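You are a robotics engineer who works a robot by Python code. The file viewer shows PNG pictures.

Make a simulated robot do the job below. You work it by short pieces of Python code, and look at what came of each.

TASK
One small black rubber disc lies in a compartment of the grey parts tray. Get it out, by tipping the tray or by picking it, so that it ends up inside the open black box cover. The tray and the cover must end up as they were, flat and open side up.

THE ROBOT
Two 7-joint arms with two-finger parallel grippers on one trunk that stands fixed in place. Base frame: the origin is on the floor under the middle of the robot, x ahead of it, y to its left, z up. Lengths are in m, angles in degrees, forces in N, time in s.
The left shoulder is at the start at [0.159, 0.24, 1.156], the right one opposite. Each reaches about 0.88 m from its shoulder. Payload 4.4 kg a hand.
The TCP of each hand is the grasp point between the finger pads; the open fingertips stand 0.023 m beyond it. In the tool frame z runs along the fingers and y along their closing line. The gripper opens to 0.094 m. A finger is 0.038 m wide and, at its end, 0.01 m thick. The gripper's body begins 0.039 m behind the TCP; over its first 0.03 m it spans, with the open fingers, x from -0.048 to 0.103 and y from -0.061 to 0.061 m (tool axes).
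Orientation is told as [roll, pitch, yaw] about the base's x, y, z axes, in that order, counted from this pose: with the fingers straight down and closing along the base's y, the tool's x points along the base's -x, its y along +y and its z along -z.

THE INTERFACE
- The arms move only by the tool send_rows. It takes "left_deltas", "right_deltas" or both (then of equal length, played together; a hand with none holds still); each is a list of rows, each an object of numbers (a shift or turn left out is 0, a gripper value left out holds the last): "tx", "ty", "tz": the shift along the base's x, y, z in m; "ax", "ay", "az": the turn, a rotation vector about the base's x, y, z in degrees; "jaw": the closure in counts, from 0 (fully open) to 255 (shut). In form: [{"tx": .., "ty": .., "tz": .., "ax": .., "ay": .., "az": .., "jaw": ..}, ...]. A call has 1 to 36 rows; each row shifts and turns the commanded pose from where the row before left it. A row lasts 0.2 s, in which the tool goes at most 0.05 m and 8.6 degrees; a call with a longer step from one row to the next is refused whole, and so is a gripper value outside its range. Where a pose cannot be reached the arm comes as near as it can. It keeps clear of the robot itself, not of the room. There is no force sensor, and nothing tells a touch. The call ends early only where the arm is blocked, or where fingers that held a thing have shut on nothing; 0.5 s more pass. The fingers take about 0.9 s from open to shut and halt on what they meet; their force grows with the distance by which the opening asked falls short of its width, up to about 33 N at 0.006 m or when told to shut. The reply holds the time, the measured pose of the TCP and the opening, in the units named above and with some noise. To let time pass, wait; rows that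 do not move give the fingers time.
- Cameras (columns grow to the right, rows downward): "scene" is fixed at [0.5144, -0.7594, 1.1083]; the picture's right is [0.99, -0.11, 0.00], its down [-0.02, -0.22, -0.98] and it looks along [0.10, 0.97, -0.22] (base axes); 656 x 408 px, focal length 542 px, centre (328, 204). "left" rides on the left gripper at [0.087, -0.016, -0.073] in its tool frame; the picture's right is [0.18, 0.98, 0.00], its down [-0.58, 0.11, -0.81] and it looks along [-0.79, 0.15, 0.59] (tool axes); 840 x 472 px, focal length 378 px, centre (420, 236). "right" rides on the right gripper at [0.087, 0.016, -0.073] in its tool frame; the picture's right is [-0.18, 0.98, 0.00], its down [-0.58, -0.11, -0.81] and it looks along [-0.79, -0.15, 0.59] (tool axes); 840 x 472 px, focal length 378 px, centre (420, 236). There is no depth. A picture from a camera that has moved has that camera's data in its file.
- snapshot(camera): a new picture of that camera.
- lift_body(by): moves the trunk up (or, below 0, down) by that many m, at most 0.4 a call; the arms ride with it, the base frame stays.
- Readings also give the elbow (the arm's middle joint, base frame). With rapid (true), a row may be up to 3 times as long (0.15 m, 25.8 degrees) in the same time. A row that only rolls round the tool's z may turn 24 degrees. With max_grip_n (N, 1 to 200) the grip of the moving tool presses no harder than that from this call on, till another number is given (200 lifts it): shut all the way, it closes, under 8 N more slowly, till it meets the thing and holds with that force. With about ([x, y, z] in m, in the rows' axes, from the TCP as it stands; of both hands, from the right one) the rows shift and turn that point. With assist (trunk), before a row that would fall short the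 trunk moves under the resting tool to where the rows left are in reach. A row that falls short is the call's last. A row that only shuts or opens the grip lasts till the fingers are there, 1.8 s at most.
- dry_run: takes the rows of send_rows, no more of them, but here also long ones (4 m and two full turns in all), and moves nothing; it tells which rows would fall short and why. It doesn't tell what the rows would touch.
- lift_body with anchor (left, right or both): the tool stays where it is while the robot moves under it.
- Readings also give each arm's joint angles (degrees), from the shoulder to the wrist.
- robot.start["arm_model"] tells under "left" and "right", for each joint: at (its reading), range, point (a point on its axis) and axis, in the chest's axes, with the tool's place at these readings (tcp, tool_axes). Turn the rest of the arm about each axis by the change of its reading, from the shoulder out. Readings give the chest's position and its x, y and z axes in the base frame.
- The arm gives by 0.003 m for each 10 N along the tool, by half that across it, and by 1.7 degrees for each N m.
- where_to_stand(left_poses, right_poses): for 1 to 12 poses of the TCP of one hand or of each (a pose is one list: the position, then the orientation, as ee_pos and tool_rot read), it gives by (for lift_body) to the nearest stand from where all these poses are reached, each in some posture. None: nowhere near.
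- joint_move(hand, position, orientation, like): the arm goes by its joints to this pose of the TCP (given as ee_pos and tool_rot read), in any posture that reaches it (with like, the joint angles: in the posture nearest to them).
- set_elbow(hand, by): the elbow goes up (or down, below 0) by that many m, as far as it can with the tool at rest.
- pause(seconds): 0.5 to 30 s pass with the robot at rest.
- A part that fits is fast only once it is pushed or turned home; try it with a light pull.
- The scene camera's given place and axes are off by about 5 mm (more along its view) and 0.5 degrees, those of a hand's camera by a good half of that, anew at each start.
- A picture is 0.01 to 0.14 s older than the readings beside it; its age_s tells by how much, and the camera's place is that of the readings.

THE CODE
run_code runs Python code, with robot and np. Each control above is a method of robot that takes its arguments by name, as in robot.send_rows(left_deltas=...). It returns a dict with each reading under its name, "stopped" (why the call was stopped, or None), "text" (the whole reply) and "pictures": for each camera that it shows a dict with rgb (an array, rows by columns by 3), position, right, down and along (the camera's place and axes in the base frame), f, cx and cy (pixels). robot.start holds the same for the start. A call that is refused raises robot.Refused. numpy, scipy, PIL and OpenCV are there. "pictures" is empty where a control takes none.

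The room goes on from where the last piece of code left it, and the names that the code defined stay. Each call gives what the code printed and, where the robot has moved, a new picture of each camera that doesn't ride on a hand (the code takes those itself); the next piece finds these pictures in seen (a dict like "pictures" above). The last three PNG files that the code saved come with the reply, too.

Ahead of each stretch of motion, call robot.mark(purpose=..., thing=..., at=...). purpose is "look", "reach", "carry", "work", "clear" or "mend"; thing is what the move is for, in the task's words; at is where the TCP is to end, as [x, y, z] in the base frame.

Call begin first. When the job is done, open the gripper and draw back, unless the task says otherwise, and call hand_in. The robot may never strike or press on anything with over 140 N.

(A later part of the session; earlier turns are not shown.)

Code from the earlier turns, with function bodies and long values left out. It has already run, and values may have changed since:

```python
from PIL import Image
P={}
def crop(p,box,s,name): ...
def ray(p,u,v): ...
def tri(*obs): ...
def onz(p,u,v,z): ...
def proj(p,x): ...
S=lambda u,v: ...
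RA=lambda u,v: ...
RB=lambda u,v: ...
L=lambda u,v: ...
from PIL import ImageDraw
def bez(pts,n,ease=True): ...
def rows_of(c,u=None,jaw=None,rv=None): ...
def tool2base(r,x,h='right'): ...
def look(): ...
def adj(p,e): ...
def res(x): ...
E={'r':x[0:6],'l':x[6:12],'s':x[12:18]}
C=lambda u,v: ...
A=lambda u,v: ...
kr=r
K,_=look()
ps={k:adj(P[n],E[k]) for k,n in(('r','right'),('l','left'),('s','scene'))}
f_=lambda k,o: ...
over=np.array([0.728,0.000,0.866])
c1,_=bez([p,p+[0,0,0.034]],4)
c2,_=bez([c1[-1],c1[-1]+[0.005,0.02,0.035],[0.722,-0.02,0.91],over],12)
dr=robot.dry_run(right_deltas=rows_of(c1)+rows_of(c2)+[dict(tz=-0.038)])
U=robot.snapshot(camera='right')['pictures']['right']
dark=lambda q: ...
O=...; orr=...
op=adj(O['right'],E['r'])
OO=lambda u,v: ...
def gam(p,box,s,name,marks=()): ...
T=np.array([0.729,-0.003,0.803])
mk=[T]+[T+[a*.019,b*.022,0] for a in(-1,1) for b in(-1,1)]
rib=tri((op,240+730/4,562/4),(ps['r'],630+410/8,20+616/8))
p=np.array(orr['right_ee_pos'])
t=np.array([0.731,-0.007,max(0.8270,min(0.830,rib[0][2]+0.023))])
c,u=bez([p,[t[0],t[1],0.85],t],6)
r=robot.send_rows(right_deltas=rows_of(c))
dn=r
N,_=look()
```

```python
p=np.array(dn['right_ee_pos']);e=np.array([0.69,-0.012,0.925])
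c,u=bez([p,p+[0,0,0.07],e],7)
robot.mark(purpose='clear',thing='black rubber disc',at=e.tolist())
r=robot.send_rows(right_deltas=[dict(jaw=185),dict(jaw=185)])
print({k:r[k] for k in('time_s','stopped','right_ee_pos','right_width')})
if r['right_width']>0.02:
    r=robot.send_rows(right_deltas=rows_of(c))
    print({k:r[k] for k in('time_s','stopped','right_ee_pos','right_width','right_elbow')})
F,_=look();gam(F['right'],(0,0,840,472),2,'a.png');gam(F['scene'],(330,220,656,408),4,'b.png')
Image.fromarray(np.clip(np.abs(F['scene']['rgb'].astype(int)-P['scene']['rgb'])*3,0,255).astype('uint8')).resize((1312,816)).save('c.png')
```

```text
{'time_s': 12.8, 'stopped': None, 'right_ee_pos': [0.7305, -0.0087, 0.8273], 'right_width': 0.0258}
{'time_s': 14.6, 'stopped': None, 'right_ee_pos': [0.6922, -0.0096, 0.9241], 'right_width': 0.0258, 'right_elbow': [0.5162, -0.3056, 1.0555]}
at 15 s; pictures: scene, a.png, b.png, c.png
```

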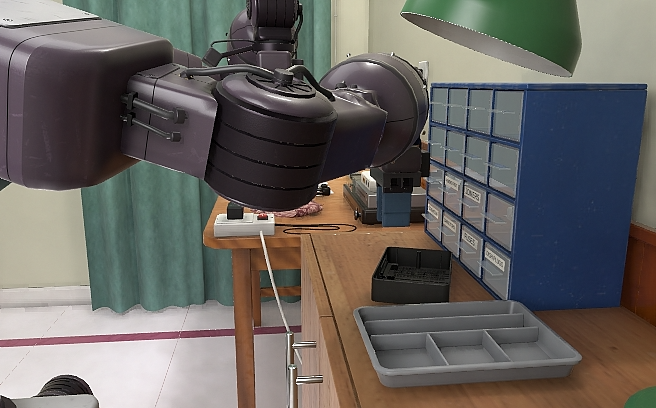

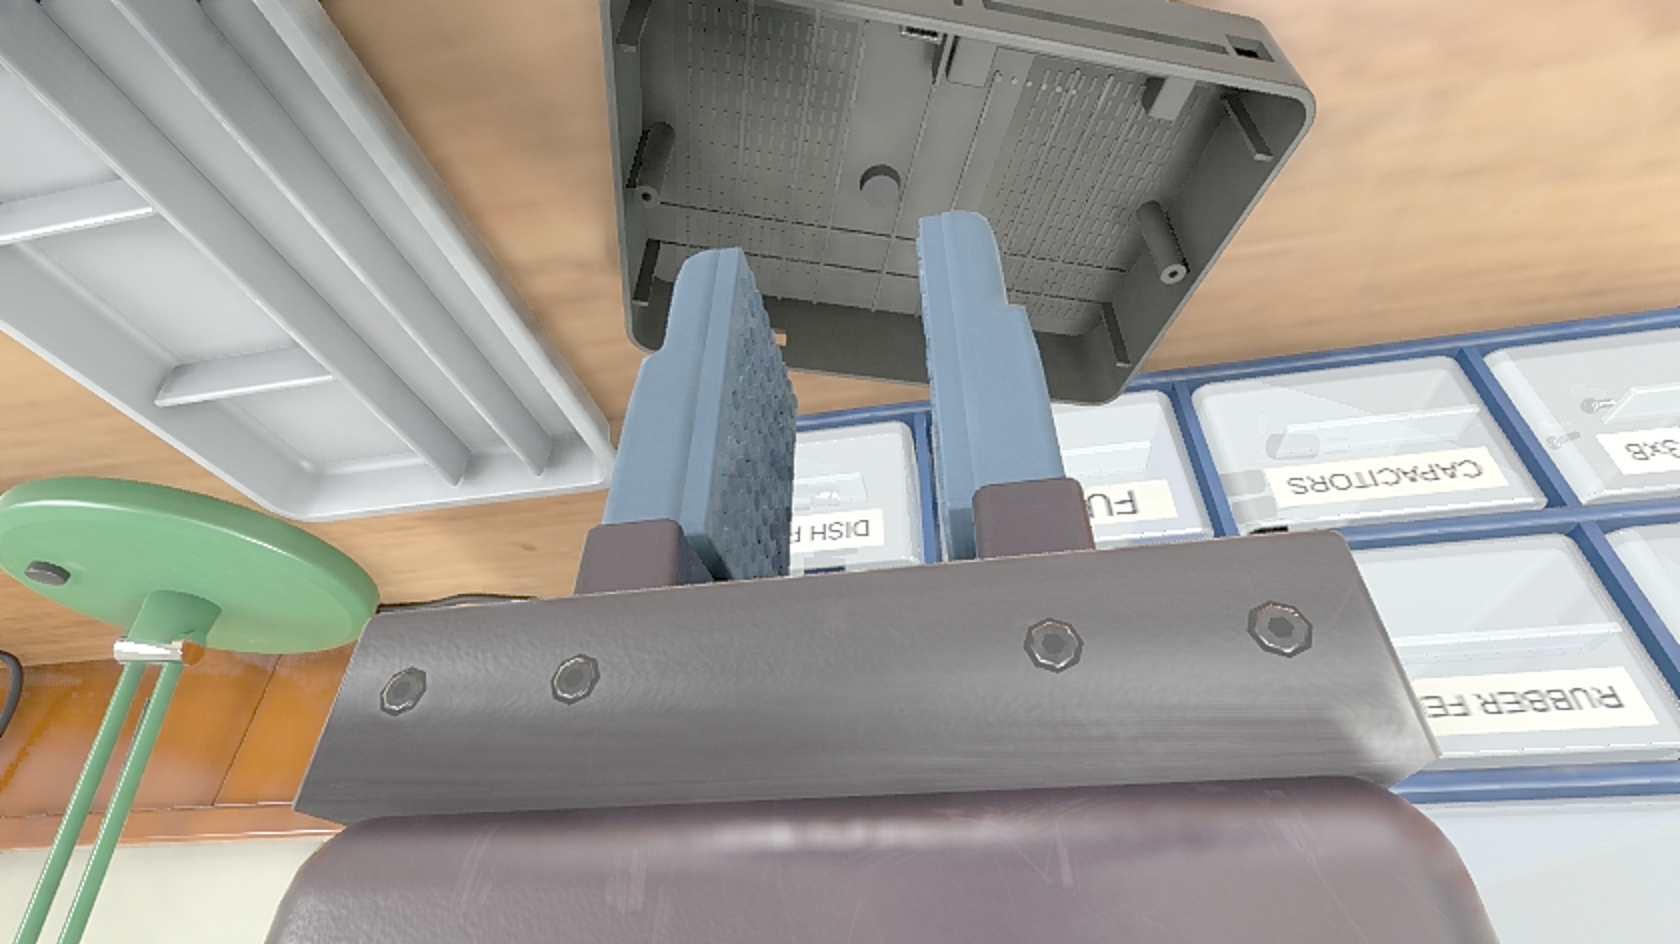

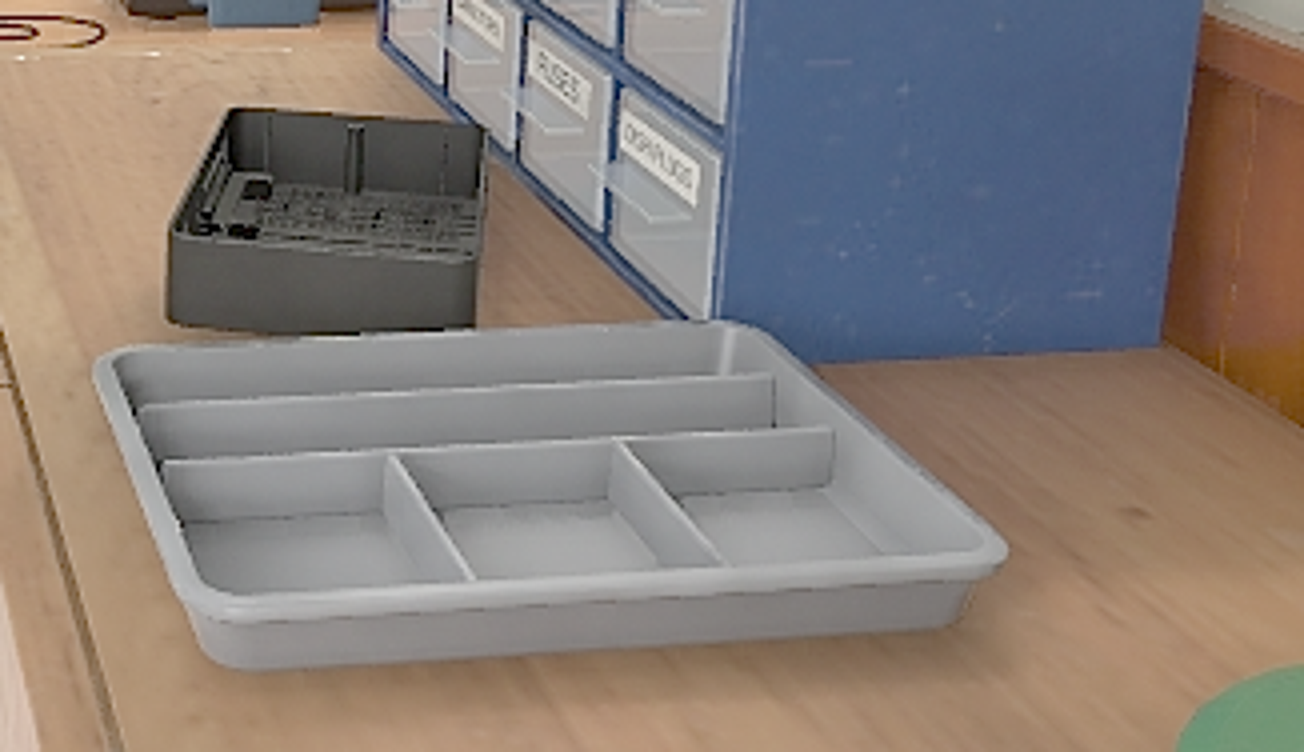

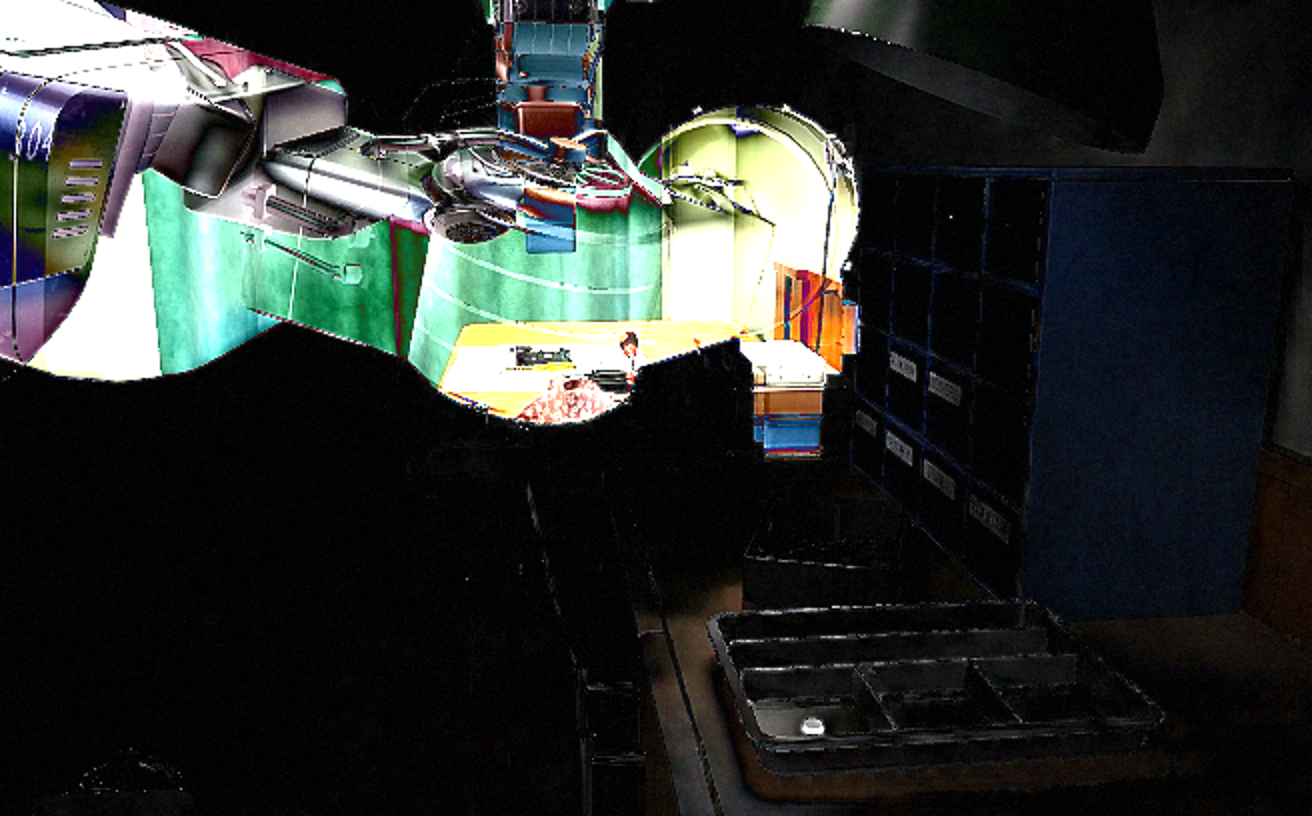

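Request:
hand_in()

```text
Handed in.
```

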